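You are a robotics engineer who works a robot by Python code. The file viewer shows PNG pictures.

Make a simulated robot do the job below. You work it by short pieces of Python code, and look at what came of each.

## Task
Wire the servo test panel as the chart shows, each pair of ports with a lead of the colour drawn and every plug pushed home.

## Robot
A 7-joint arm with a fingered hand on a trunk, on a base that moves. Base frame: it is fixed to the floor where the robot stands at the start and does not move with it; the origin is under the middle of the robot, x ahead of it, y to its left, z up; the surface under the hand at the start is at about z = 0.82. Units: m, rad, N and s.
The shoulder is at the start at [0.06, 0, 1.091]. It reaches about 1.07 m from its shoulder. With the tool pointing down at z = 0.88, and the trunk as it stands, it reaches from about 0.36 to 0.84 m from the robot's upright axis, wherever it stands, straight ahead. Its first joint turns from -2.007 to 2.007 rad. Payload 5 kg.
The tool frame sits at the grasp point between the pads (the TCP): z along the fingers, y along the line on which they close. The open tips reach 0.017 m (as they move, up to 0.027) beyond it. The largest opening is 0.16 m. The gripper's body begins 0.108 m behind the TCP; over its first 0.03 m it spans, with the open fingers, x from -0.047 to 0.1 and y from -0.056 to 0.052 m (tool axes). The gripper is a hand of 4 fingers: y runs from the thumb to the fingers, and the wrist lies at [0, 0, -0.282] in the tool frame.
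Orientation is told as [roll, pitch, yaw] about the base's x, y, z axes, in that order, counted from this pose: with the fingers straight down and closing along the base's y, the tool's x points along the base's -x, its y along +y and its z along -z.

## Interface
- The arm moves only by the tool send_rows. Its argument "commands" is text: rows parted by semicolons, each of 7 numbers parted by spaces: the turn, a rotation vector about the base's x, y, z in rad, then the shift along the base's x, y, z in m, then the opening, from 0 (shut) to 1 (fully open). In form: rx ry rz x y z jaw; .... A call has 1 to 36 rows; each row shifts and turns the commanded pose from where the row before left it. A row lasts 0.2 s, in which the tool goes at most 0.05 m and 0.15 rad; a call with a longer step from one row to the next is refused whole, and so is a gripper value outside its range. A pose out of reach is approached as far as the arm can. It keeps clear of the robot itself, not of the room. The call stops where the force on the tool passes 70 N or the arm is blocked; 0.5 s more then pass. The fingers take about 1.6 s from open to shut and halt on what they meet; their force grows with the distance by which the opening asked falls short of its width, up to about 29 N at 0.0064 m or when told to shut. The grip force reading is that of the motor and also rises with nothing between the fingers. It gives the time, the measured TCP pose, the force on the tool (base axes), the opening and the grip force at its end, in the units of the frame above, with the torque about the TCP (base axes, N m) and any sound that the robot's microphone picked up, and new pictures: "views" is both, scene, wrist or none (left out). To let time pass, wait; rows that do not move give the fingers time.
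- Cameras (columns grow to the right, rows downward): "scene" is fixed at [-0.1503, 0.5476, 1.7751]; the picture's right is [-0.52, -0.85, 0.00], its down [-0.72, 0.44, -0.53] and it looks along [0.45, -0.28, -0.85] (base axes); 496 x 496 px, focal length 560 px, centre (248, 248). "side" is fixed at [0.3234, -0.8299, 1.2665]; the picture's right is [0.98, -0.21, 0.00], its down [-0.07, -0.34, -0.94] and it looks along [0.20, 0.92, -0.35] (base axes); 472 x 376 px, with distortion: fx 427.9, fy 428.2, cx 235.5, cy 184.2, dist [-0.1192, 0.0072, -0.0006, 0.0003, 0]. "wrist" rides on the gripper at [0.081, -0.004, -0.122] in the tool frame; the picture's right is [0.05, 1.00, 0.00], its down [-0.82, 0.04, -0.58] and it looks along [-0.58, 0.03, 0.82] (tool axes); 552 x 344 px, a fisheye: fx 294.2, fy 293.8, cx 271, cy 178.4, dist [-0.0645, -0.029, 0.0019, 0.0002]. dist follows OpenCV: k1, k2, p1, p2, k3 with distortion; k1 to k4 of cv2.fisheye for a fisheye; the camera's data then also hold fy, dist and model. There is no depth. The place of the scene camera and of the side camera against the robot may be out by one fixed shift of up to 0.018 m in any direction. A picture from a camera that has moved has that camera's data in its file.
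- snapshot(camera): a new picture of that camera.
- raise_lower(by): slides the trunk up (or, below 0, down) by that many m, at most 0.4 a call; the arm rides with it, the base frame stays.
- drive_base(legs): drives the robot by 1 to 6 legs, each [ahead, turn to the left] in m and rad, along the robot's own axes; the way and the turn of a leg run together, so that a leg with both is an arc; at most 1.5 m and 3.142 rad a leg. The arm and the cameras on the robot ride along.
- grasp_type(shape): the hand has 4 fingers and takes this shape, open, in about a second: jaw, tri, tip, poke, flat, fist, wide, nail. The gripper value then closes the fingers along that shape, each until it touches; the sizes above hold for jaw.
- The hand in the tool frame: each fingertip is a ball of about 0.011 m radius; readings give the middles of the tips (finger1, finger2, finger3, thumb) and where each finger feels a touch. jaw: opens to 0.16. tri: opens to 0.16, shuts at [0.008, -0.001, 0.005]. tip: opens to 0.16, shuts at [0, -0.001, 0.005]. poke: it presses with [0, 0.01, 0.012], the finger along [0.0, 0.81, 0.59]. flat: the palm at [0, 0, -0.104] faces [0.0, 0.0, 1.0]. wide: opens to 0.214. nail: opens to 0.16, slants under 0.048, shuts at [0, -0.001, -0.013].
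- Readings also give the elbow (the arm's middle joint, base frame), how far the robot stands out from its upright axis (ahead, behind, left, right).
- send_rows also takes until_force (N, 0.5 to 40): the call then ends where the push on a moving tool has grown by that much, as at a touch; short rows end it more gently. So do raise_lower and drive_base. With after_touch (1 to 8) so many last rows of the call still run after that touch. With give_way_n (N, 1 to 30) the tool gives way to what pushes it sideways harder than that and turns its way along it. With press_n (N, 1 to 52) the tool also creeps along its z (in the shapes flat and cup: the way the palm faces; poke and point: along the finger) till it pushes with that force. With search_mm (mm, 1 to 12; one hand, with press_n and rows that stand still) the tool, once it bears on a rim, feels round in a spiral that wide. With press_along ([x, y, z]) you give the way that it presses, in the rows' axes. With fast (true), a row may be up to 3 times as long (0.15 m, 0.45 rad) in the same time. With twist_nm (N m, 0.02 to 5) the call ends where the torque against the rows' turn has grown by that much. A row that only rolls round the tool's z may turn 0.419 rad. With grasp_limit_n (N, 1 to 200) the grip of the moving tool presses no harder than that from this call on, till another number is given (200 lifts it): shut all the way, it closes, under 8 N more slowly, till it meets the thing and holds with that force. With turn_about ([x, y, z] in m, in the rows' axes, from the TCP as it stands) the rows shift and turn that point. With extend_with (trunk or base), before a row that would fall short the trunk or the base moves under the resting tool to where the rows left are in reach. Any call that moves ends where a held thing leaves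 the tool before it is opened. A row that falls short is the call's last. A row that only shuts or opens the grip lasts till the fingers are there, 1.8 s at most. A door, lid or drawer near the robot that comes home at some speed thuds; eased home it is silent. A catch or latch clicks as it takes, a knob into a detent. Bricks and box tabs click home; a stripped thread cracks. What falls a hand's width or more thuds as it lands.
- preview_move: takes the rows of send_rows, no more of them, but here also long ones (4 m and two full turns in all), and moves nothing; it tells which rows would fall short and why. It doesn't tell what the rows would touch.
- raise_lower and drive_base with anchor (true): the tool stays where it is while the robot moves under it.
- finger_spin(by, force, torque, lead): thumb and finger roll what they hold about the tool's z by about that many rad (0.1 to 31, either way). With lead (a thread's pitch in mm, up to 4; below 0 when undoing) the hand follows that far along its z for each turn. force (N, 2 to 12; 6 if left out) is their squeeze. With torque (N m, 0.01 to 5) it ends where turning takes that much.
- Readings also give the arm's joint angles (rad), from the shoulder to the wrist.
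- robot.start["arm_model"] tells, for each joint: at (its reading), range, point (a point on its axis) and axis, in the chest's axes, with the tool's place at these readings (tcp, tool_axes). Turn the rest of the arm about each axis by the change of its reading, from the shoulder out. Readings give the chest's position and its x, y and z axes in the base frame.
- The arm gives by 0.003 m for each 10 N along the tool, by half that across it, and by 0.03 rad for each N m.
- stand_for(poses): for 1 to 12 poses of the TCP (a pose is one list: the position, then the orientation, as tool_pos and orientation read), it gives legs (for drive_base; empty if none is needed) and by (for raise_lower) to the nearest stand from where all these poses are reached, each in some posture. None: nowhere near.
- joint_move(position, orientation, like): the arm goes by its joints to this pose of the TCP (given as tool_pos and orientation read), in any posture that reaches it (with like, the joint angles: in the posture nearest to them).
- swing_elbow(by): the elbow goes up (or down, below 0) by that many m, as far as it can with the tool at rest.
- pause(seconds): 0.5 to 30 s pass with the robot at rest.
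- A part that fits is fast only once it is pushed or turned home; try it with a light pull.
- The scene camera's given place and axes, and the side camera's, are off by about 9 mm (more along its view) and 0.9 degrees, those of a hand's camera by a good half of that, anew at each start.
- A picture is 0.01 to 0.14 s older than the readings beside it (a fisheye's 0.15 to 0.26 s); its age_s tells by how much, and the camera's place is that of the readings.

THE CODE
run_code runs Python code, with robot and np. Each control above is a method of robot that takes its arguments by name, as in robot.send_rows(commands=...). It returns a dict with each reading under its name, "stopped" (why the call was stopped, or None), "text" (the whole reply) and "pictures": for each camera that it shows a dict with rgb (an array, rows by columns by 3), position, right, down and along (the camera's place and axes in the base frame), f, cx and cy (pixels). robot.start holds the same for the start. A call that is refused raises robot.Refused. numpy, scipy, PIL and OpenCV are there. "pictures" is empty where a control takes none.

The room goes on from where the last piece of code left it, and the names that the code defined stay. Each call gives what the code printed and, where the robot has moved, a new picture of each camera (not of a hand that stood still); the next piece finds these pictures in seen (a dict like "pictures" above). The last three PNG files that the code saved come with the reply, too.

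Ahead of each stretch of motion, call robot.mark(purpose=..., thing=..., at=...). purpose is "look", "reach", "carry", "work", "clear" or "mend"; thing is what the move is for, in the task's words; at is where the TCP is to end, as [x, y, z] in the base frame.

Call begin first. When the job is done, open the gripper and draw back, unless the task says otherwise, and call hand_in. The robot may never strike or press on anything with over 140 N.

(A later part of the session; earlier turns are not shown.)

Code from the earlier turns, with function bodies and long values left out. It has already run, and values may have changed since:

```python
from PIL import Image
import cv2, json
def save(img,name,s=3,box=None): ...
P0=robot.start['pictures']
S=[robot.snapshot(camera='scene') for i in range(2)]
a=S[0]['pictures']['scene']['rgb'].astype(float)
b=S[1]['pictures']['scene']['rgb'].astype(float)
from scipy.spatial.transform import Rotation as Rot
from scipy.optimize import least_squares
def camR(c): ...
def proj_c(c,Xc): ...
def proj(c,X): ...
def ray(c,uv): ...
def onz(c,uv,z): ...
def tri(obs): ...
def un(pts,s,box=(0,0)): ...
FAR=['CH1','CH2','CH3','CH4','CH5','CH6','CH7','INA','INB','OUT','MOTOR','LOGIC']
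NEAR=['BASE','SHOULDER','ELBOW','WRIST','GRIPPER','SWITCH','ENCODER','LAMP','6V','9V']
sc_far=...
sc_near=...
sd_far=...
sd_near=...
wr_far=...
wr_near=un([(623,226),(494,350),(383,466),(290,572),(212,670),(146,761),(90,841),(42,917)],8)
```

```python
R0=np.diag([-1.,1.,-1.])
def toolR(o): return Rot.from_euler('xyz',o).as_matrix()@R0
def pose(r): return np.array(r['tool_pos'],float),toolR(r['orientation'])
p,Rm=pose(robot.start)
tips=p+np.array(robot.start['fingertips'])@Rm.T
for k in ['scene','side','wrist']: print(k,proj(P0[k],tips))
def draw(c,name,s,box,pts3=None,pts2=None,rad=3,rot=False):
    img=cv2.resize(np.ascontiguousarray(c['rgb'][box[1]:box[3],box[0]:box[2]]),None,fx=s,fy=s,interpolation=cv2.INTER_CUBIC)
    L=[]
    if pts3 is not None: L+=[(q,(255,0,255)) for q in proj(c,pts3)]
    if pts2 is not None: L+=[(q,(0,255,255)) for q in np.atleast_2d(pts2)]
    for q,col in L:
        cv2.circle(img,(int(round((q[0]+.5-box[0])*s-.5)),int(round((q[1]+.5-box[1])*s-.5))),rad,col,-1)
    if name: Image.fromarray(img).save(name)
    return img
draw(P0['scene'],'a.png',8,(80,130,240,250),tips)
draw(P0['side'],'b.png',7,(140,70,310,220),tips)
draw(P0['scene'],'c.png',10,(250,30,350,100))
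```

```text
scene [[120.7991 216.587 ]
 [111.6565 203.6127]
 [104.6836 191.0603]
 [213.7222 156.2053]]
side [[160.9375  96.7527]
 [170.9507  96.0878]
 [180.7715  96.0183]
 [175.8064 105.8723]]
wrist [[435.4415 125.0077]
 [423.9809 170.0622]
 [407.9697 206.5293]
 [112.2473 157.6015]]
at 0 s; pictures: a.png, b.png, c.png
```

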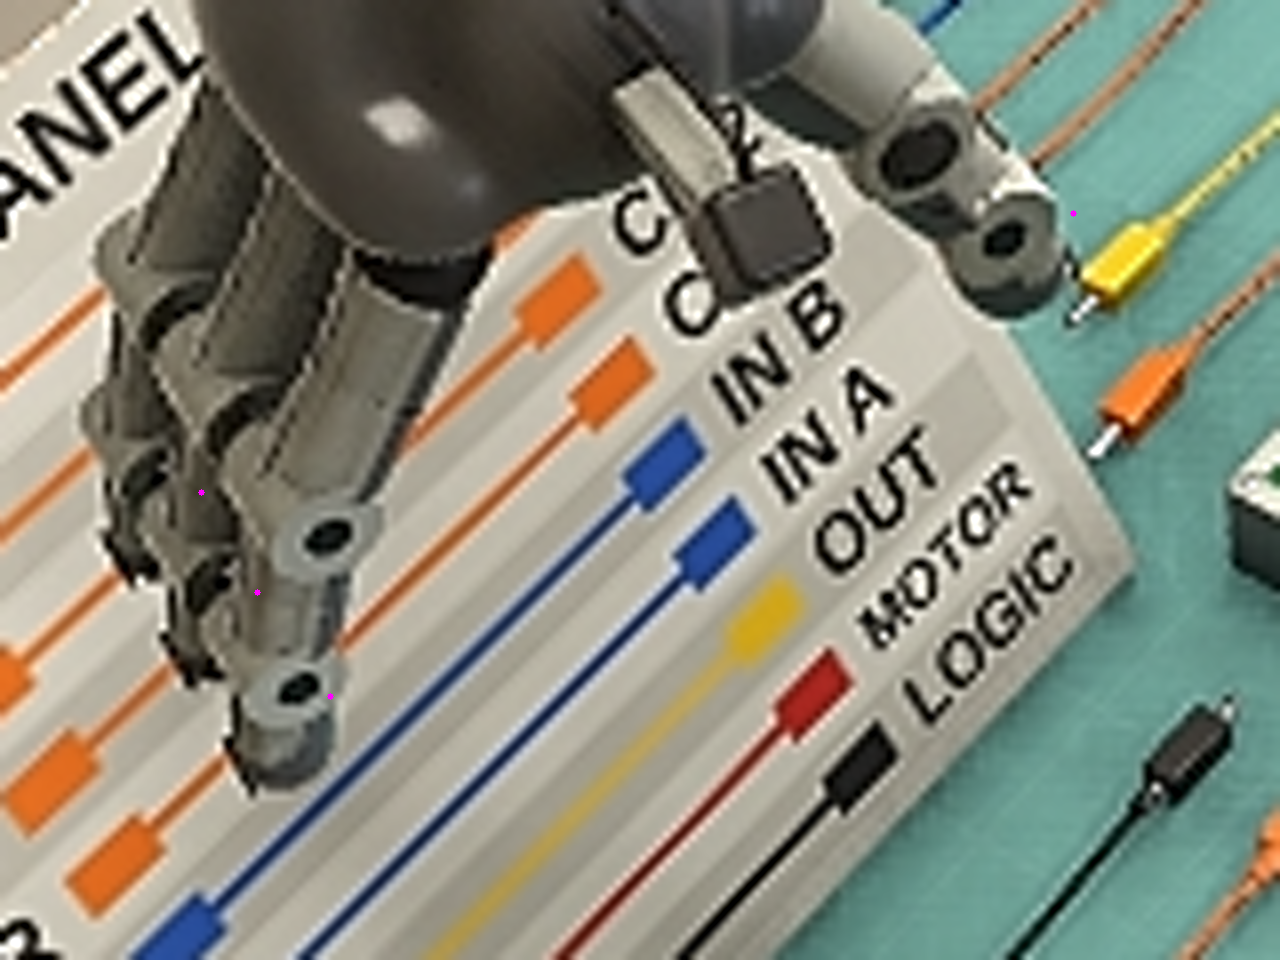

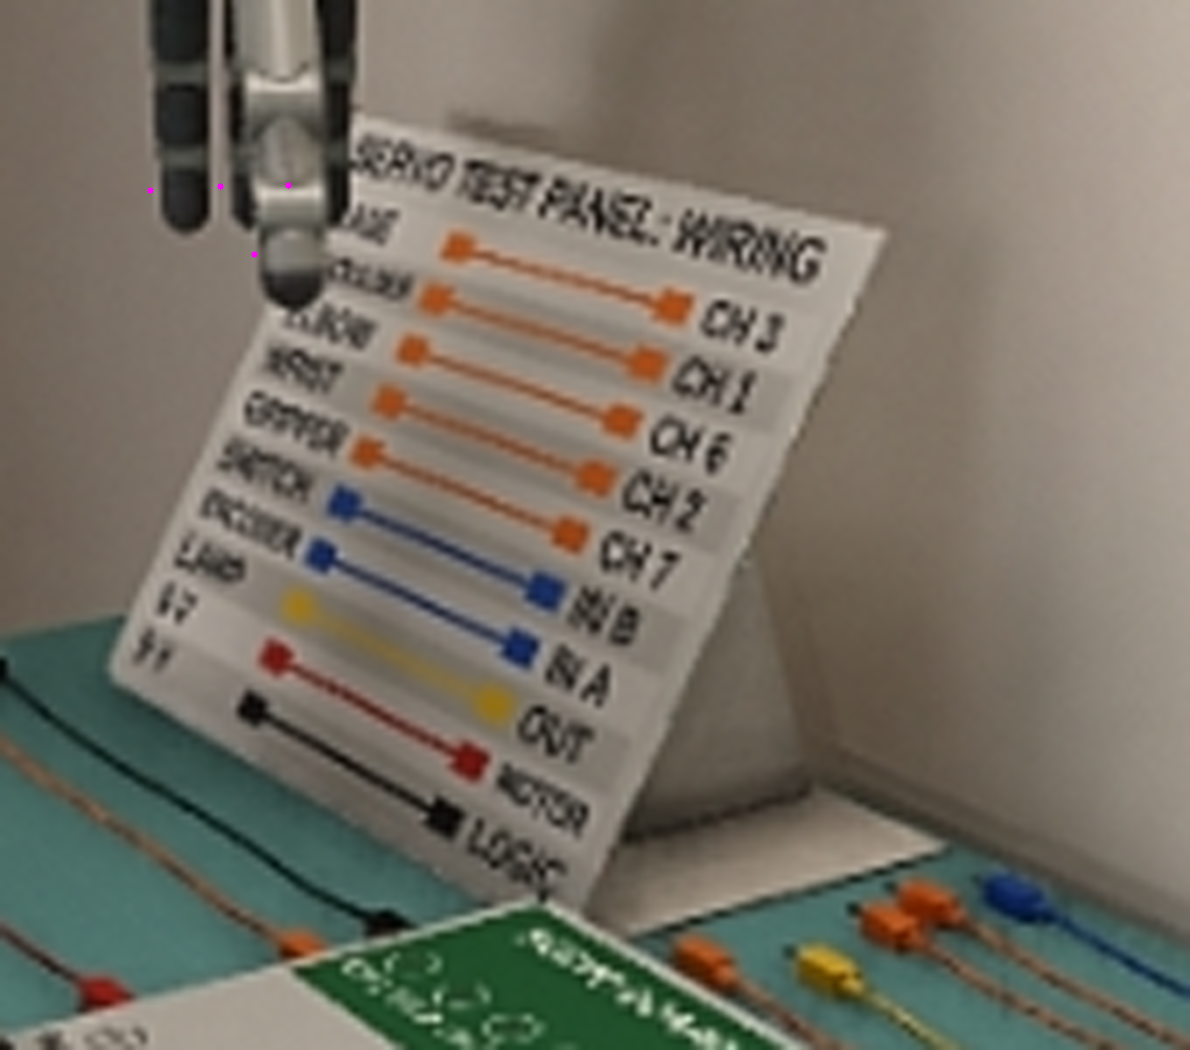

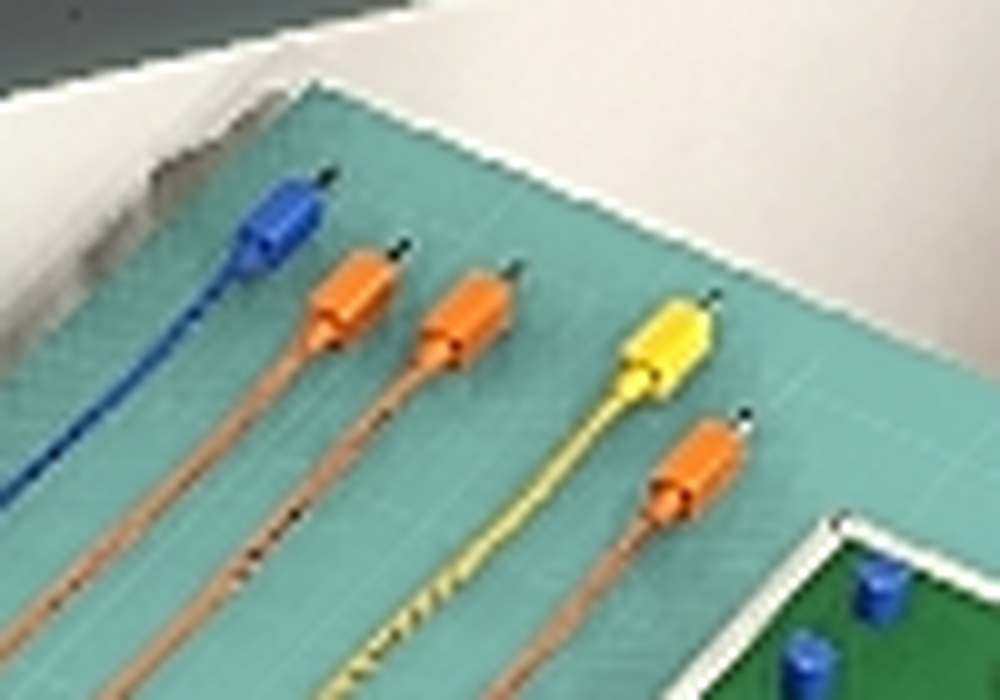

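```python
def adj(c,d):
    c2=dict(c); Rm=Rot.from_rotvec(d[3:6]).as_matrix()@camR(c)
    c2['position']=c['position']+d[:3]; c2['right'],c2['down'],c2['along']=Rm.T; return c2
def ports_from(q):
    x,y,z,a,sf,sn,du,dv=q
    U=np.array([np.sin(a),-np.cos(a),0]); V=np.array([np.cos(a),np.sin(a),0]); O=np.array([x,y,z])
    return np.array([O+U*sf*(i-5.5)+V*dv/2 for i in range(12)]+[O+U*(sn*(i-4.5)+du)-V*dv/2 for i in range(10)])
W180=lambda P:np.array([551.5,343.5])-np.array(P,float)/3
free={
 'tabL':{'scene':un((778,402),9,(200,190)),'wrist':un((913,260),8)},
 'cFL':{'scene':un((78,843),7,(225,70)),'wrist':un((1088,975),8),'side':un((703,84),6,(100,185))},
 'cFR':{'scene':un((762,88),7,(225,70)),'side':un((1408,487),6,(100,185))},
 'cNL':{'scene':un((878,1287),7,(225,70)),'side':un((83,244),6,(100,185))},
 'tableFR':{'scene':un((316,81),10,(250,30)),'side':un((1408,398),9,(290,225))},
 'chartBL':{'scene':un((259,1041),3),'wrist':W180((366,918)),'side':un((110,675),7,(140,70))},
 'chartBR':{'scene':un((1133,572),8,(80,130)),'wrist':un((1290,968),8)},
 'blackL':{'scene':un((394,857),3),'wrist':W180((608,836)),'side':un((253,709),7,(140,70))},
 'blackR':{'scene':un((860,768),8,(80,130)),'wrist':W180((980,717)),'side':un((443,817),7,(140,70))},
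 'blueL':{'scene':un((306,746),3),'wrist':W180((516,650)),'side':un((343,503),7,(140,70))},
 'blueR':{'scene':un((664,465),8,(80,130)),'wrist':W180((955,517)),'side':un((545,592),7,(140,70))},
 'o1R':{'wrist':W180((903,181)),'side':un((674,307),7,(140,70))},
 'pK_R':{'scene':un((258,305),9,(200,190)),'wrist':un((1362,655),8)},
 'pO2_R':{'scene':un((390,380),9,(200,190)),'wrist':un((1275,468),8)},
 'pR_R':{'scene':un((667,562),9,(200,190)),'wrist':un((1125,88),8)},
 'pB1_R':{'scene':un((1177,887),9,(200,190)),'side':un((21,240),6,(100,185))},
 'pK_L':{'scene':un((163,297),8,(70,340)),'side':un((415,495),3),'wrist':W180((325,1007))},
 'pO2_L':{'scene':un((268,376),8,(70,340)),'side':un((387,499),3)},
 'pR_L':{'scene':un((563,634),8,(70,340)),'side':un((310,514),3)},
 'pB1_L':{'scene':un((752,739),8,(70,340)),'side':un((270,523),3)},
 'pO3_R':{'scene':un((699,464),10,(250,30)),'side':un((660,468),9,(290,225))},
 'pY_R':{'scene':un((668,346),10,(250,30)),'side':un((880,490),9,(290,225))},
 'pO4_R':{'scene':un((467,316),10,(250,30)),'side':un((938,380),9,(290,225))},
 'pO5_R':{'scene':un((353,294),10,(250,30)),'side':un((978,318),9,(290,225))},
 'pB2_R':{'scene':un((283,221),10,(250,30)),'side':un((1110,305),9,(290,225))},
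 'pO3_L':{'scene':un((1143,393),8,(80,130)),'side':un((701,959),7,(140,70)),'wrist':un((1180,1195),8)},
 'pY_L':{'scene':un((1122,262),8,(80,130)),'side':un((825,967),7,(140,70))},
}
fn=list(free)
anch=[('scene',0,un((280,738),8,(80,130))),('scene',3,un((1005,265),8,(80,130))),('side',0,un((185,208),7,(140,70))),('side',3,un((291,276),7,(140,70))),
      ('wrist',0,W180((350,655))),('wrist',1,W180((390,522))),('wrist',2,W180((432,412)))]
tips=p+np.array([[.03,.091,.006],[0,.091,.006],[-.03,.091,.006],[0,-.093,.004]])@Rm.T
def res(x):
    C={k:adj(P0[k],x[6*i:6*i+6]) for i,k in enumerate(['scene','side','wrist'])}
    PT=ports_from(x[18:26]); r=[]
    r+=list((proj(C['scene'],PT)-np.vstack([sc_far,sc_near])).ravel()/.3)
    r+=list((proj(C['side'],PT)-np.vstack([sd_far,sd_near])).ravel()/.3)
    r+=list((proj(C['wrist'],PT[:20])-np.vstack([wr_far,wr_near])).ravel()/.3)
    for j,n in enumerate(fn):
        X=x[27+3*j:30+3*j]
        for k,uv in free[n].items(): r+=list((proj(C[k],X)[0]-uv)/.6)
        if n[0]=='p': r.append((X[2]-x[26])/.0005)
    for k,i,uv in anch: r+=list((proj(C[k],tips[i])[0]-uv)/(1.2 if k!='wrist' else 3))
    r+=list(x[0:3]/.012)+list(x[3:6]/.012)+list(x[6:9]/.012)+list(x[9:12]/.012)+list(x[12:15]/.004)+list(x[15:18]/.007)
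    return np.array(r)
x0=np.r_[np.zeros(18),.455,-.05,.85,.41,.033,.041,0,.113,.826,np.concatenate([tri([(P0[k],uv) for k,uv in free[n].items()]) for n in fn])]
sol=least_squares(res,x0,loss='soft_l1'); x=sol.x
print(sol.cost,x[:18].reshape(3,6),x[18:27])
cov=np.linalg.inv(sol.jac.T@sol.jac); print(np.sqrt(np.diag(cov))[:27])
dSC,dSD=x[:6].copy(),x[6:12].copy(); PQ=x[18:26].copy()
a=PQ[3]; U=np.array([np.sin(a),-np.cos(a),0]); V=np.array([np.cos(a),np.sin(a),0]); Z=np.array([0,0,1.]); O=np.array([PQ[0],PQ[1],0])
def uvz(X): X=np.asarray(X)-O; return np.stack([X@U,X@V,X@Z],-1)
def xyz(u,v,z): return O+u*U+v*V+z*Z
FP={n:x[27+3*j:30+3*j] for j,n in enumerate(fn)}
for n in fn: print(n,FP[n],uvz(FP[n]))
SC=adj(P0['scene'],dSC); SD=adj(P0['side'],dSD); WR0=adj(P0['wrist'],x[12:18])
print('robot origin',uvz(np.zeros(3)))
```

```text
23.51738113660476 [[-0.0121 -0.0067  0.0151 -0.0007 -0.0063 -0.0019]
 [-0.0047  0.0031  0.0075  0.0012 -0.0009  0.0072]
 [-0.0024 -0.0019  0.0036  0.0058 -0.0012 -0.0014]] [ 0.4458 -0.0562  0.8592  0.4027  0.0327  0.0406  0.0009  0.1125  0.8314]
[0.0056 0.0042 0.0067 0.0032 0.0034 0.0049 0.0061 0.0107 0.0035 0.0021 0.0021 0.0049 0.0016 0.0016 0.0018 0.0022 0.0037 0.0047 0.0026 0.0042 0.0028 0.0048 0.0003 0.0004
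 0.0004 0.001  0.003 ]
tabL [0.347  0.1376 0.8267] [-0.217  -0.015   0.8267]
cFL [0.4795 0.1783 0.8588] [-0.2025  0.1229  0.8588]
cFR [ 0.6387 -0.1934  0.8591] [0.2018 0.1237 0.8591]
cNL [0.2265 0.0694 0.8586] [-0.2015 -0.1525  0.8586]
tableFR [ 0.8835 -0.2055  0.8242] [0.3089 0.3441 0.8242]
chartBL [0.333  0.5871 0.8281] [-0.636   0.1484  0.8281]
chartBR [0.4939 0.2058 0.8257] [-0.2222  0.1469  0.8257]
blackL [0.3959 0.463  0.8456] [-0.4972  0.1575  0.8456]
blackR [0.461  0.3063 0.847 ] [-0.3276  0.156   0.847 ]
blueL [0.4417 0.4828 0.9334] [-0.4974  0.2075  0.9334]
blueR [0.5074 0.3261 0.9336] [-0.3276  0.2065  0.9336]
o1R [0.5656 0.351  1.0424] [-0.3276  0.2698  1.0424]
pK_R [0.4313 0.2267 0.8314] [-0.266   0.0975  0.8314]
pO2_R [0.3962 0.2122 0.8314] [-0.2664  0.0595  0.8314]
pR_R [0.3215 0.1849 0.8314] [-0.2705 -0.0198  0.8314]
pB1_R [0.195  0.1362 0.8314] [-0.2753 -0.1553  0.8314]
pK_L [0.2754 0.6042 0.8315] [-0.6743  0.1021  0.8315]
pO2_L [0.2457 0.5907 0.8315] [-0.6736  0.0695  0.8315]
pR_L [0.1613 0.5601 0.8314] [-0.6785 -0.0202  0.8314]
pB1_L [0.1206 0.536  0.8314] [-0.6722 -0.0671  0.8314]
pO3_R [ 0.6985 -0.1991  0.8313] [0.2306 0.1765 0.8313]
pY_R [ 0.7397 -0.2185  0.8313] [0.2646 0.2068 0.8313]
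pO4_R [ 0.776  -0.1812  0.8313] [0.2444 0.2548 0.8313]
pO5_R [ 0.7986 -0.1604  0.8314] [0.2342 0.2837 0.8314]
pB2_R [ 0.8326 -0.1616  0.8313] [0.2486 0.3146 0.8313]
pO3_L [0.5401 0.1766 0.8315] [-0.1771  0.178   0.8315]
pY_L [0.5836 0.1583 0.8316] [-0.1433  0.2108  0.8316]
robot origin [-0.2264 -0.3881  0.    ]
at 0 s; pictures: none, as the robot has not moved
```

```python
def ortho(c,z,u0,u1,v0,v1,res=0.001,grid=0.05):
    us=np.arange(u0,u1,res); vs=np.arange(v1,v0,-res)
    uu,vv=np.meshgrid(us,vs); X=O+uu.reshape(-1,1)*U+vv.reshape(-1,1)*V+z*Z
    q=proj(c,X).astype(np.float32).reshape(len(vs),len(us),2)
    img=cv2.remap(np.ascontiguousarray(c['rgb']),q[...,0],q[...,1],cv2.INTER_CUBIC)
    if grid:
        for g in np.arange(np.ceil(u0/grid)*grid,u1,grid):
            i=int(round((g-u0)/res)); cv2.line(img,(i,0),(i,8),(255,0,255),1); cv2.putText(img,'%d'%round(g*1000),(i+2,20),0,.4,(255,0,255),1)
            for h in np.arange(np.ceil(v0/grid)*grid,v1,grid): cv2.circle(img,(i,int(round((v1-h)/res))),1,(255,0,255),-1)
        for h in np.arange(np.ceil(v0/grid)*grid,v1,grid):
            j=int(round((v1-h)/res)); cv2.putText(img,'%d'%round(h*1000),(2,j+4),0,.4,(255,0,255),1)
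    return img
Image.fromarray(ortho(SC,.828,-.8,.4,-.4,.45,.0008)).save('a.png')
Image.fromarray(ortho(SD,.828,-.45,.4,-.3,.45,.0008)).save('b.png')
AM=robot.start['arm_model']
AX=np.array(AM['axis']); AX/=np.linalg.norm(AX,axis=1)[:,None]; PTJ=np.array(AM['point']); Q0=np.array(AM['at']); RNG=np.array(AM['range'])
print(robot.preview_move(commands='0 0 0 0 -0.1 0 1')['text'])
```

```text
every row is in reach
fingertips at the last pose, as now bent (base frame): [[0.376, 0.354, 1.072], [0.406, 0.354, 1.072], [0.436, 0.354, 1.072], [0.406, 0.172, 1.075]]
at 0 s; pictures: scene, wrist, side, a.png, b.png
```

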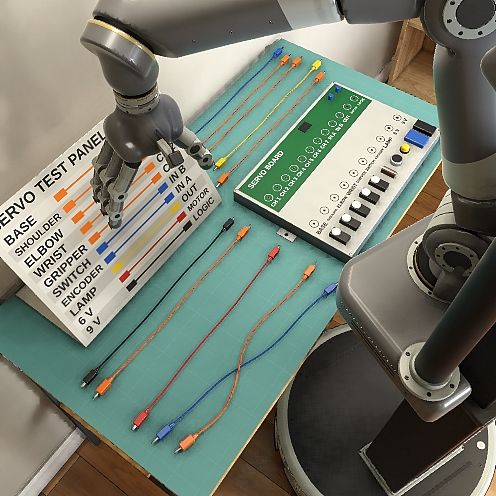

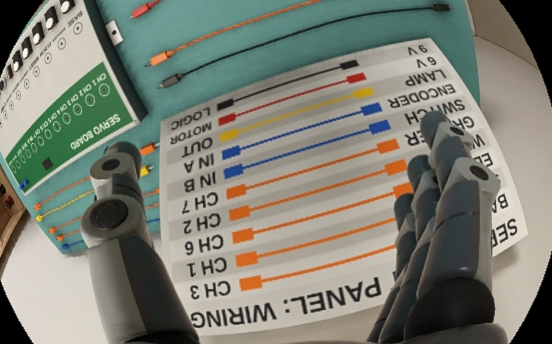

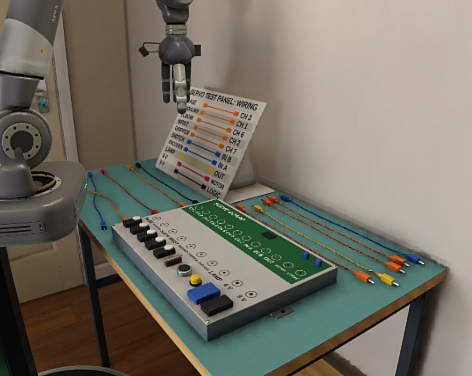

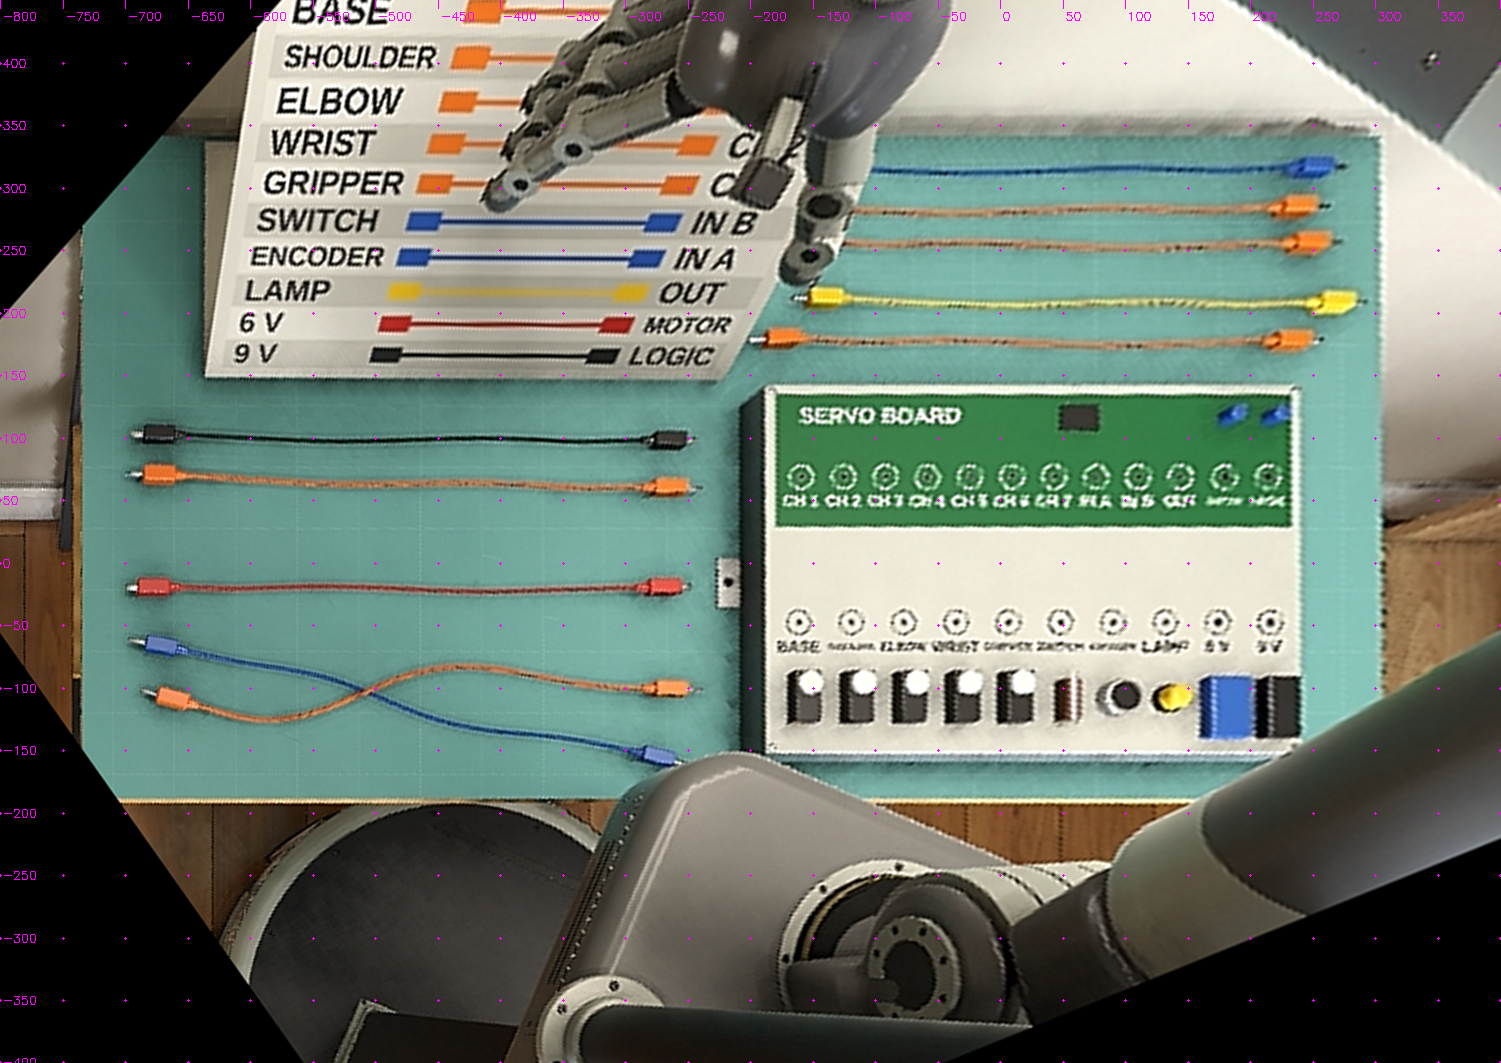

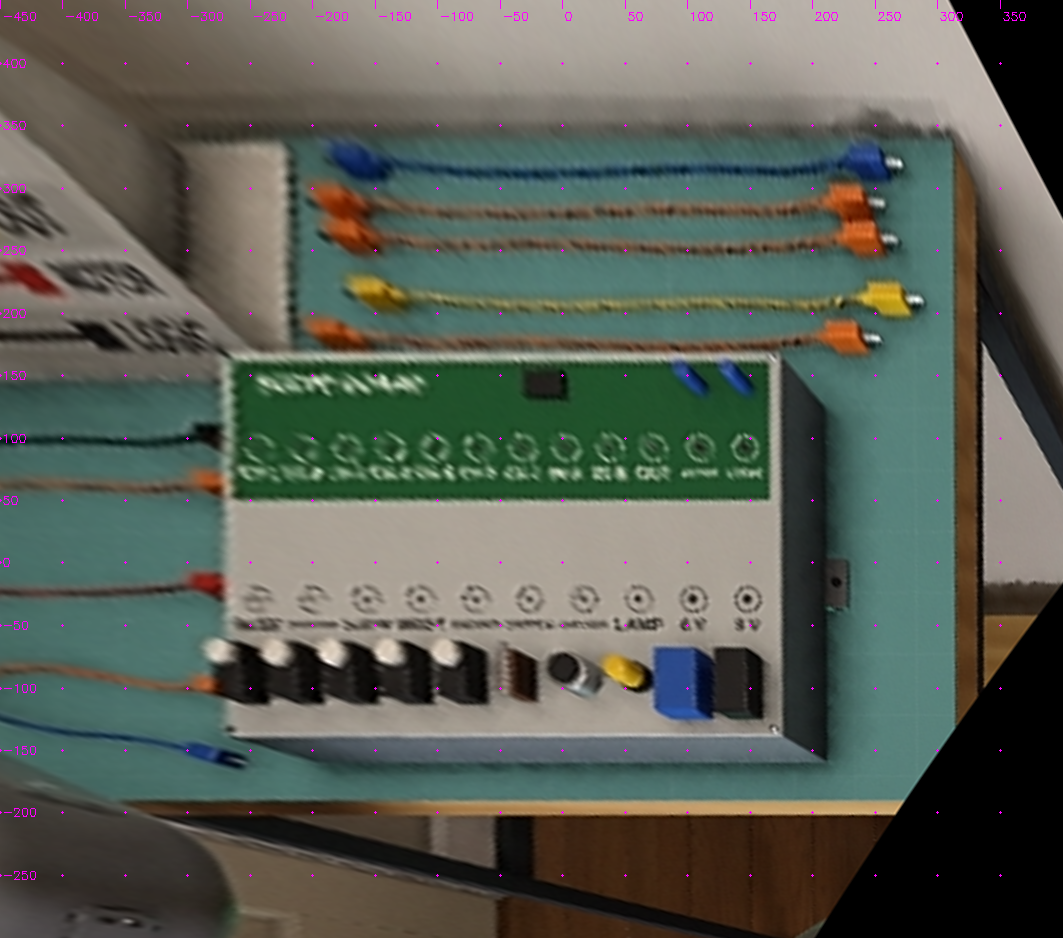

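```python
CH=np.array([0,0,1.0905])
TC0=np.array(AM['tcp']); TA0=np.array(AM['tool_axes']).T
u_,s_,vt_=np.linalg.svd(TA0); TA0=u_@vt_
def rodr(a,t):
    K=np.array([[0,-a[2],a[1]],[a[2],0,-a[0]],[-a[1],a[0],0]]); return np.eye(3)+np.sin(t)*K+(1-np.cos(t))*K@K
def fk(q,ch=None):
    ch=CH if ch is None else ch
    Rr=np.eye(3); t=np.zeros(3); pts=[]; axs=[]
    for i in range(7):
        pts.append(Rr@PTJ[i]+t+ch); axs.append(Rr@AX[i])
        Ri=rodr(AX[i],q[i]-Q0[i]); t=t+Rr@(PTJ[i]-Ri@PTJ[i]); Rr=Rr@Ri
    return Rr@TC0+t+ch,Rr@TA0,np.array(pts),np.array(axs)
def ik(p,Rm,q,ch=None,it=60,up=0.3):
    q=np.array(q,float)
    for k in range(it):
        pp,RR,pts,axs=fk(q,ch)
        e=np.r_[p-pp,0.3*Rot.from_matrix(Rm@RR.T).as_rotvec()]
        J=np.vstack([np.cross(axs,pp-pts).T,0.3*axs.T])
        Ji=J.T@np.linalg.inv(J@J.T+1e-5*np.eye(6))
        g=np.zeros(7); g[:3]=np.cross(axs[:3],pts[3]-pts[:3])[:,2]*up
        mid=RNG.mean(1); hw=(RNG[:,1]-RNG[:,0])/2; g-=0.15*((q-mid)/hw)**7
        dq=Ji@e+(np.eye(7)-Ji@J)@g*(k<it-6); m=np.abs(dq).max()
        q=np.clip(q+dq*min(1,.25/(m+1e-9)),RNG[:,0],RNG[:,1])
    pp,RR,pts,axs=fk(q,ch)
    return q,np.linalg.norm(p-pp)+0.3*np.linalg.norm(Rot.from_matrix(Rm@RR.T).as_rotvec())
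def dirv(deg): return U*np.cos(np.radians(deg))+V*np.sin(np.radians(deg))
def Rpick(deg,al):
    p=dirv(deg); a=np.radians(al); z=p*np.cos(a)-Z*np.sin(a); x=p*np.sin(a)+Z*np.cos(a); return np.array([x,np.cross(z,x),z]).T
def Rins(deg,al):
    h=dirv(deg); a=np.radians(al); z=-Z*np.cos(a)-h*np.sin(a); x=-Z*np.sin(a)+h*np.cos(a); return np.array([x,np.cross(z,x),z]).T
def sols(p,Rm,ch=None):
    out=[]
    w=p-0.282*Rm[:,2]; az=np.arctan2(w[1],w[0]-.06)
    for q5,q6 in [(0,1.2),(1.5,1.2),(-1.5,1.2),(0,-1.2),(1.5,-1.2),(-1.5,-1.2)]:
        for q7 in (-2,0,2):
            q,e=ik(p,Rm,[-az,.4,0,1.8,q5,q6,q7],ch,40)
            if e<1e-3 and all(np.abs(q-o).max()>.6 for o in out): out.append(q)
    return out
for nm,pp,RR in [('pick K_R',xyz(-.266,.0975,.836),Rpick(0,40)),('pick B1_R',xyz(-.275,-.155,.836),Rpick(-20,40)),('pick B2_R',xyz(.249,.315,.836),Rpick(0,40)),
   ('pick trailing -.15',xyz(-.15,0,.87),Rpick(180,40)),('pick trailing -.55',xyz(-.55,0,.836),Rpick(180,40)),('pick far L',xyz(-.17,.2,.836),Rpick(180,40)),('pick far L2',xyz(-.14,.25,.836),Rpick(125,40)),
   ('ins 9V h180',xyz(.184,-.056,.877),Rins(180,40)),('ins 9V h0',xyz(.184,-.056,.877),Rins(0,40)),('ins 9V h-90',xyz(.184,-.056,.877),Rins(-90,40)),('ins LOGIC h0',xyz(.18,.056,.877),Rins(0,40)),('ins LOGIC h180',xyz(.18,.056,.877),Rins(180,40)),
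   ('ins BASE h180',xyz(-.18,-.056,.877),Rins(180,40)),('ins BASE h0',xyz(-.18,-.056,.877),Rins(0,40)),('ins CH1 h0',xyz(-.18,.056,.877),Rins(0,40))]:
    print(nm)
    for q in sols(pp,RR): print('   ',q.round(2),uvz(fk(q)[2][3]).round(2))
```

```text
pick K_R
    [-0.97  0.75  0.01  1.9  -1.18  1.41 -2.41] [-0.36 -0.09  1.35]
    [-1.87  1.34 -1.22  1.9   0.13  1.22  2.91] [-0.58 -0.26  1.17]
    [-1.75  1.12 -1.01  1.9  -2.68 -1.13  0.68] [-0.54 -0.22  1.24]
    [-0.75  0.78  0.28  1.9   2.68 -1.56  1.7 ] [-0.31 -0.06  1.34]
pick B1_R
    [-1.18  0.59  0.05  2.33 -0.72  1.29 -2.  ] [-0.38 -0.16  1.39]
    [-0.52  0.77  0.77  2.33 -1.18  1.58 -1.7 ] [-0.26 -0.05  1.35]
    [-1.75  0.67 -0.56  2.33 -2.83 -1.21  1.45] [-0.46 -0.25  1.37]
pick B2_R
    [-0.61  1.46 -1.21  1.17  0.3   0.82  2.49] [-0.24  0.05  1.12]
    [-0.04  1.09  0.03  1.17  2.27 -1.08  0.71] [-0.08  0.    1.24]
    [-0.43  1.22 -0.71  1.17 -0.51  0.78  2.97] [-0.19  0.04  1.2 ]
    [-0.62  1.5  -1.27  1.17 -2.32 -0.84 -0.26] [-0.25  0.05  1.11]
pick trailing -.15
    [ 0.28  0.56  0.    2.18  0.32  1.36 -1.62] [-0.05 -0.15  1.4 ]
    [ 0.21  0.56 -0.08  2.18 -2.   -1.39  2.28] [-0.06 -0.14  1.4 ]
pick trailing -.55
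    [-0.73  0.57  0.05  2.37  1.53  0.92 -1.57] [-0.28 -0.1   1.39]
    [ 0.22  1.06  1.09  2.37  0.64 -0.02 -0.55] [-0.03 -0.03  1.26]
    [-0.5   0.59  0.29  2.37 -1.2  -0.77  1.98] [-0.24 -0.09  1.39]
    [-1.94  1.43 -1.3   2.37  0.12 -2.52 -2.95] [-0.59 -0.28  1.13]
    [ 0.2   1.02  1.06  2.37  2.08  0.04 -2.01] [-0.04 -0.03  1.28]
pick far L
    [ 0.03  0.87 -0.    1.63  0.4   1.47 -1.39] [-0.07 -0.04  1.31]
    [ 0.52  1.02  0.69  1.63 -0.08  1.21 -0.9 ] [ 0.06 -0.11  1.27]
    [-0.01  0.87 -0.06  1.63 -1.84 -1.5   2.59] [-0.08 -0.04  1.31]
    [ 0.86  1.71  1.53  1.63  2.72 -1.51 -2.49] [ 0.15 -0.18  1.04]
pick far L2
    [ 0.05  0.67  0.02  2.11  1.54  0.85 -1.32] [-0.09 -0.09  1.37]
    [0.89 1.06 1.02 2.11 0.17 0.02 0.04] [ 0.12 -0.2   1.26]
    [ 0.23  0.68  0.23  2.11 -1.23 -0.71  2.19] [-0.05 -0.11  1.37]
    [-1.02  1.49 -1.34  2.11  0.04 -2.26 -2.87] [-0.39  0.01  1.11]
    [ 0.91  1.09  1.05  2.11  2.13 -0.04 -1.9 ] [ 0.13 -0.21  1.25]
    [ 0.9   1.07  1.03  2.11 -0.55  0.03  0.75] [ 0.12 -0.21  1.26]
ins 9V h180
    [-0.79  0.68 -1.13  2.43 -0.69 -0.02  0.18] [-0.27 -0.08  1.38]
    [-0.17  0.36 -0.43  2.43 -1.81  0.48  0.88] [-0.15 -0.17  1.44]
    [-0.78  0.67 -1.13  2.43  2.81  0.02  2.94] [-0.26 -0.08  1.38]
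    [ 0.32  0.33  0.09  2.43  1.6  -0.67 -2.01] [-0.1  -0.21  1.44]
    [-0.76  0.65 -1.1   2.43 -2.23  0.03  1.69] [-0.26 -0.09  1.39]
    [-0.27  0.38 -0.54  2.43  1.56 -0.43 -2.02] [-0.16 -0.16  1.44]
ins 9V h0
    [ 0.61  0.83 -0.15  1.47 -0.21  1.84  1.26] [ 0.07 -0.17  1.32]
    [ 0.57  0.84 -0.21  1.47 -2.14 -1.86 -0.75] [ 0.06 -0.16  1.32]
ins 9V h-90
    [ 1.95  0.89  1.21  2.28 -0.5   0.37 -2.67] [ 0.04 -0.52  1.32]
    [ 0.65  0.43 -0.3   2.28  1.1   0.95  1.98] [-0.03 -0.25  1.43]
    [1.84 0.72 1.05 2.28 0.18 0.35 3.  ] [ 0.03 -0.47  1.37]
    [ 0.93  0.41  0.01  2.28 -1.66 -0.83 -0.65] [-0.02 -0.29  1.43]
ins LOGIC h0
    [ 0.49  0.96 -0.13  1.22 -0.17  1.95  1.37] [ 0.06 -0.12  1.28]
    [ 0.48  0.96 -0.14  1.22 -2.04 -1.95 -0.51] [ 0.06 -0.12  1.28]
ins LOGIC h180
    [-0.67  0.67 -0.87  2.16 -0.66  0.28  0.08] [-0.24 -0.07  1.38]
    [-0.25  0.5  -0.36  2.16 -1.36  0.55  0.51] [-0.15 -0.12  1.41]
    [ 0.23  0.48  0.18  2.16  1.93 -0.8  -2.18] [-0.08 -0.16  1.42]
    [-0.89  0.94 -1.19  2.16 -2.26 -0.33  2.13] [-0.32 -0.03  1.31]
    [-0.86  0.88 -1.14  2.16  0.51  0.28 -0.98] [-0.31 -0.04  1.32]
ins BASE h180
    [-1.19  0.3  -0.28  2.51 -0.98  1.    0.85] [-0.3  -0.22  1.45]
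    [-0.38  0.34  0.57  2.51 -1.26  1.22  0.99] [-0.22 -0.17  1.44]
    [-0.67  0.3   0.27  2.5   2.6  -1.13 -1.58] [-0.25 -0.19  1.45]
ins BASE h0
    [ 0.01  0.34 -0.23  2.44  0.42  1.18  1.55] [-0.13 -0.19  1.44]
    [ 0.16  0.33 -0.08  2.44 -2.13 -1.14 -0.91] [-0.11 -0.2   1.44]
    [0.69 0.37 0.49 2.44 0.25 1.02 1.83] [-0.06 -0.24  1.44]
ins CH1 h0
    [-0.13  0.49 -0.24  2.15  0.47  1.28  1.67] [-0.14 -0.13  1.41]
    [-0.01  0.48 -0.1   2.15 -2.03 -1.23 -0.73] [-0.12 -0.14  1.42]
at 0 s; pictures: none, as the robot has not moved
```

```python
for dz in (0.12,0.2):
  ch=CH+[0,0,dz]; print('=== trunk',dz)
  for nm,pp,RR in [('pick K_R',xyz(-.266,.0975,.836),Rpick(0,45)),('pick B1_R',xyz(-.275,-.155,.836),Rpick(-20,45)),('pick B2_R',xyz(.249,.315,.836),Rpick(10,45)),('pick O3_R',xyz(.23,.177,.836),Rpick(0,45)),
   ('pick trailing -.15',xyz(-.15,0,.87),Rpick(180,45)),('pick trailing -.4',xyz(-.4,-.05,.836),Rpick(180,45)),('pick far L2',xyz(-.14,.25,.836),Rpick(125,45)),
   ('ins 9V h180',xyz(.184,-.056,.877),Rins(180,42)),('ins 9V h200',xyz(.184,-.056,.877),Rins(200,42)),('ins LOGIC h180',xyz(.18,.056,.877),Rins(180,42)),('ins GRIP h180',xyz(-.02,-.056,.877),Rins(180,42)),('ins GRIP h225',xyz(-.02,-.056,.877),Rins(225,42)),
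   ('ins BASE h180',xyz(-.18,-.056,.877),Rins(180,42))]:
    print(nm,[list(q.round(2)) for q in sols(pp,RR,ch) if q[5]>0 and abs(q[2])<.9][:2].__repr__().replace('np.float64',''))
```

```text
=== trunk 0.12
pick K_R [[(-0.98), (0.97), (-0.03), (1.85), (-1.09), (1.13), (-2.23)]]
pick B1_R [[(-1.22), (0.87), (-0.01), (2.28), (-0.64), (0.9), (-1.81)]]
pick B2_R [[(-0.01), (1.22), (-0.0), (1.21), (-1.49), (0.78), (-2.87)], [(-0.43), (1.39), (-0.76), (1.21), (-0.15), (0.45), (2.82)]]
pick O3_R [[(-0.1), (1.05), (-0.17), (1.65), (-1.55), (0.68), (-2.43)]]
pick trailing -.15 [[(0.27), (0.81), (0.03), (2.15), (0.5), (1.04), (-1.65)]]
pick trailing -.4 [[(-0.27), (0.88), (0.11), (2.47), (1.53), (0.83), (-2.09)], [(0.4), (1.13), (0.69), (2.47), (1.76), (0.13), (-2.2)]]
pick far L2 [[(0.05), (0.93), (0.06), (2.0), (1.71), (0.75), (-1.5)]]
ins 9V h180 [[(0.26), (0.71), (0.04), (2.38), (-2.37), (0.85), (1.27)]]
ins 9V h200 [[(-0.44), (0.97), (-0.79), (2.49), (2.84), (0.78), (2.38)]]
ins LOGIC h180 [[(-0.7), (1.07), (-0.86), (2.11), (0.23), (0.01), (-0.39)], [(-0.68), (1.05), (-0.83), (2.11), (-1.13), (0.03), (0.94)]]
ins GRIP h180 [[(-1.32), (1.02), (-0.83), (2.55), (-0.4), (0.03), (0.69)], [(-0.94), (0.79), (-0.48), (2.55), (-1.69), (0.45), (1.65)]]
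ins GRIP h225 []
ins BASE h180 [[(-1.39), (0.78), (-0.44), (2.43), (-0.77), (0.59), (1.06)], [(-0.72), (0.72), (0.22), (2.43), (-1.42), (1.01), (1.39)]]
=== trunk 0.2
pick K_R [[(-1.0), (1.17), (-0.06), (1.73), (-1.07), (1.05), (-2.15)]]
pick B1_R [[(-1.26), (1.1), (-0.05), (2.15), (-0.59), (0.77), (-1.76)], [(-0.78), (1.18), (0.39), (2.15), (-1.27), (1.11), (-1.39)]]
pick B2_R [[(-0.03), (1.4), (-0.04), (1.07), (-1.48), (0.74), (-2.81)], [(-0.4), (1.56), (-0.77), (1.07), (-0.13), (0.45), (2.91)]]
pick O3_R [[(-0.14), (1.24), (-0.22), (1.53), (-1.56), (0.63), (-2.31)]]
pick trailing -.15 [[(0.3), (1.02), (0.05), (2.05), (0.57), (0.93), (-1.7)], [(1.0), (1.33), (0.78), (2.05), (-0.68), (0.77), (-0.59)]]
pick trailing -.4 [[(-0.25), (1.13), (0.12), (2.33), (1.63), (0.82), (-2.27)], [(0.43), (1.4), (0.63), (2.33), (2.77), (0.08), (2.91)]]
pick far L2 [[(0.07), (1.13), (0.08), (1.88), (1.8), (0.77), (-1.65)]]
ins 9V h180 [[(0.25), (0.96), (0.03), (2.28), (-2.52), (0.95), (1.4)]]
ins 9V h200 []
ins LOGIC h180 [[(-0.1), (1.0), (-0.18), (2.02), (-2.03), (0.64), (1.29)]]
ins GRIP h180 [[(-0.65), (0.99), (-0.19), (2.43), (-2.0), (0.68), (1.86)], [(-1.23), (1.24), (-0.67), (2.43), (-2.86), (0.09), (-3.0)]]
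ins GRIP h225 []
ins BASE h180 [[(-1.53), (1.1), (-0.53), (2.33), (-0.27), (0.37), (0.82)], [(-1.31), (1.01), (-0.33), (2.33), (-0.87), (0.48), (1.31)]]
at 0 s; pictures: none, as the robot has not moved
```

```python
def ik_an(p,Rm,sh,q3=0.):
    # elbow-up guess then numeric
    w=p-0.282*Rm[:,2]; az=np.arctan2(w[1]-sh[1],w[0]-sh[0])
    best=None
    for q5,q7 in [(0,0),(-1,-2),(1,-1.5),(-1.5,1)]:
        q,e=ik(p,Rm,[-az,.8,0,1.8,q5,1.1,q7],sh-[.06,0,0],25)
        if q[5]<0: e+=.01
        if best is None or e<best[1]: best=(q,e)
        if e<1e-3: break
    return best
PS=[('K_R',xyz(-.266,.0975,.836),Rpick(0,45)),('B1_R',xyz(-.275,-.155,.836),Rpick(-20,45)),('B2_R',xyz(.249,.315,.836),Rpick(10,45)),('Y_R',xyz(.265,.207,.836),Rpick(0,45)),
   ('tr-.15',xyz(-.15,0,.87),Rpick(180,45)),('tr-.5',xyz(-.5,-.05,.836),Rpick(180,45)),
   ('9V',xyz(.184,-.056,.877),Rins(190,42)),('LOGIC',xyz(.18,.056,.877),Rins(170,42)),('GRIP',xyz(-.02,-.056,.877),Rins(200,42)),('BASE',xyz(-.18,-.056,.877),Rins(190,42))]
for su,sv,dz in [(-.203,-.333,.2),(-.25,-.443,.0),(-.25,-.443,.1),(-.15,-.46,.0),(-.15,-.46,.1),(-.05,-.46,.05),(-.05,-.5,.05)]:
    sh=xyz(su,sv,1.0905+dz); print('==',su,sv,dz)
    s=''
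    for nm,pp,RR in PS:
        q,e=ik_an(pp,RR,sh); s+='%s[%.1f|%.2f %.1f %.2f %.1f]%s '%(nm,q[2],q[3],q[4],q[5],q[6],'' if e<1e-3 else '!!')
    print(s)
```

```text
== -0.203 -0.333 0.2
K_R[0.1|1.73 -1.3 1.20 -2.1] B1_R[0.2|2.15 -0.9 0.89 -1.5] B2_R[-1.3|1.07 0.9 0.62 2.3] Y_R[-0.1|1.37 -1.6 0.73 -2.5] tr-.15[0.4|2.05 0.1 0.73 -1.3] tr-.5[0.0|2.29 1.8 1.03 -2.2] 9V[-0.0|2.34 -2.8 0.98 1.5] LOGIC[-0.7|1.93 -0.7 0.20 0.7] GRIP[-0.1|2.57 -2.6 1.08 1.9]!! BASE[-0.5|2.40 -0.4 0.23 1.0] 
== -0.25 -0.443 0.0
K_R[0.3|1.66 -1.4 1.50 -2.6] B1_R[0.3|2.22 -1.1 1.37 -2.1] B2_R[-0.0|0.18 -1.1 1.24 2.5]!! Y_R[-1.2|0.98 0.4 0.91 2.3] tr-.15[0.4|1.84 0.1 1.31 -1.2] tr-.5[0.6|2.27 0.9 0.55 -1.1] 9V[-0.0|2.17 -1.9 0.57 0.7] LOGIC[-0.4|1.66 -1.0 0.82 0.1] GRIP[-0.8|2.48 -1.7 0.41 1.0] BASE[-0.5|2.35 -1.1 0.83 0.7] 
== -0.25 -0.443 0.1
K_R[0.2|1.59 -1.4 1.38 -2.4] B1_R[0.2|2.14 -1.1 1.18 -1.9] B2_R[0.0|0.04 -1.1 1.19 2.5]!! Y_R[-1.3|0.88 0.5 0.88 2.4] tr-.15[0.4|1.80 0.1 1.13 -1.2] tr-.5[0.7|2.20 0.8 0.23 -1.0] 9V[-0.0|2.14 -2.2 0.63 1.1] LOGIC[-0.4|1.62 -0.9 0.67 0.3] GRIP[-0.1|2.44 -2.2 0.78 1.3] BASE[-0.6|2.31 -0.9 0.51 0.9] 
== -0.15 -0.46 0.0
K_R[0.2|1.42 -1.4 1.68 -2.7] B1_R[0.3|1.99 -1.0 1.53 -2.1] B2_R[-1.3|0.58 0.3 1.13 2.4] Y_R[-1.2|1.12 0.4 0.95 2.4] tr-.15[0.4|1.95 0.3 1.13 -1.1] tr-.5[0.7|2.15 1.1 0.43 -1.0] 9V[-0.7|2.27 -1.5 0.36 0.7] LOGIC[-0.4|1.72 -1.0 0.92 0.2] GRIP[-0.6|2.44 -1.4 0.60 0.8] BASE[-0.4|2.18 -0.9 1.02 0.6] 
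== -0.15 -0.46 0.1
K_R[0.2|1.35 -1.3 1.56 -2.6] B1_R[0.2|1.92 -1.0 1.35 -2.0] B2_R[-1.5|0.29 0.4 1.19 2.5] Y_R[-1.3|1.03 0.5 0.92 2.5] tr-.15[0.4|1.91 0.3 0.95 -1.1] tr-.5[0.8|2.08 0.8 0.10 -0.8] 9V[-0.1|2.23 -2.1 0.71 1.1] LOGIC[-0.4|1.69 -0.9 0.76 0.4] GRIP[-0.9|2.39 -0.9 0.06 0.9] BASE[-0.4|2.15 -0.8 0.77 0.8] 
== -0.05 -0.46 0.05
K_R[0.2|1.12 -1.3 1.81 -2.7] B1_R[0.3|1.73 -1.0 1.61 -2.1] B2_R[-1.3|0.75 0.4 1.11 2.5] Y_R[-1.3|1.22 0.4 0.98 2.5] tr-.15[0.5|2.04 0.5 0.86 -1.1] tr-.5[0.8|1.99 1.0 0.11 -0.8] 9V[-0.8|2.34 -1.3 0.32 0.9] LOGIC[-0.4|1.78 -0.9 0.93 0.4] GRIP[-0.5|2.35 -1.1 0.63 0.8] BASE[-0.3|1.99 -0.8 1.10 0.6] 
== -0.05 -0.5 0.05
K_R[0.2|0.91 -1.4 1.89 -2.9] B1_R[0.3|1.63 -1.0 1.68 -2.2] B2_R[-0.1|0.12 -1.1 1.44 2.6]!! Y_R[-1.3|0.99 0.4 1.11 2.5] tr-.15[0.4|1.91 0.4 0.92 -1.0] tr-.5[0.6|1.87 1.0 0.30 -0.8] 9V[-0.7|2.22 -1.2 0.41 0.7] LOGIC[-0.4|1.63 -0.9 1.01 0.3] GRIP[-0.5|2.24 -1.1 0.65 0.7] BASE[-0.3|1.89 -0.8 1.13 0.6]
at 0 s; pictures: none, as the robot has not moved
```

```python
LOG=[]
def brief(r):
    global last
    last=r
    s='t=%.1f uvz=%s F(uvz)=%s gap=%.4f gf=%.1f q=%s stop=%s'%(r['time_s'],uvz(r['tool_pos']).round(4),(np.array([U,V,Z])@np.array(r['contact_force'])).round(1),r['finger_gap'],r['grasp_force'],np.round(r['joint angles'],2),r['stopped'])
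    print(s); return r
robot.mark(purpose='reach',thing='black lead',at=[0.4056,0.3645,1.0793])
r=robot.drive_base(legs=[[0,1.15],[-0.14,0]],anchor=True); print(r['text']); last=r
if r['stopped'] is None:
    r=robot.grasp_type(shape='tip'); print(r['text']); last=r
```

```text
time_s: 12.8
tool_pos: [0.4076, 0.3635, 1.0791]
orientation: [-0.002, -0.002, 0.005]
contact_force: [-0.8, -0.8, -0.1]
moment: [0.0, 0.02, 0.0]
finger_gap: 0.1603
grasp_force: 0.1
shape: jaw
fingertips: [[0.0302, 0.0901, 0.0059], [-0.0004, 0.0894, 0.0063], [-0.0296, 0.0894, 0.0064], [0.0004, -0.092, 0.0047]]
joint angles: [0.276, 0.524, -0.154, 1.271, -0.407, 1.616, -1.321]
elbow: [0.1202, 0.1002, 1.4051]
trunk travel left (down, up): [-0.7, 0.29]
robot x, y, heading: [-0.0559, -0.1297, 1.16]
stands out: [0.746, 0.302, 0.345, 0.345]
chest position: [-0.0555, -0.1269, 1.091]
chest axes: [[0.3993, 0.9168, -0.0003], [-0.9168, 0.3993, 0.0001], [0.0002, 0.0003, 1.0]]
time_s: 13.7
tool_pos: [0.4075, 0.3633, 1.0794]
orientation: [-0.002, -0.003, 0.003]
contact_force: [-1.3, -0.1, -0.3]
moment: [0.01, 0.01, 0.0]
finger_gap: 0.1603
grasp_force: 0.0
shape: tip
fingertips: [[0.0293, 0.1211, -0.0119], [-0.0004, 0.0894, 0.0063], [-0.0298, 0.1212, -0.0123], [0.0001, -0.0927, 0.0037]]
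joint angles: [0.276, 0.522, -0.154, 1.272, -0.405, 1.614, -1.321]
elbow: [0.1202, 0.1002, 1.4051]
trunk travel left (down, up): [-0.7, 0.29]
robot x, y, heading: [-0.0559, -0.1296, 1.16]
stands out: [0.776, 0.302, 0.345, 0.345]
chest position: [-0.0556, -0.1269, 1.091]
chest axes: [[0.3993, 0.9168, -0.0001], [-0.9168, 0.3993, 0.0], [0.0, 0.0001, 1.0]]
at 14 s; pictures: scene, wrist, side
```

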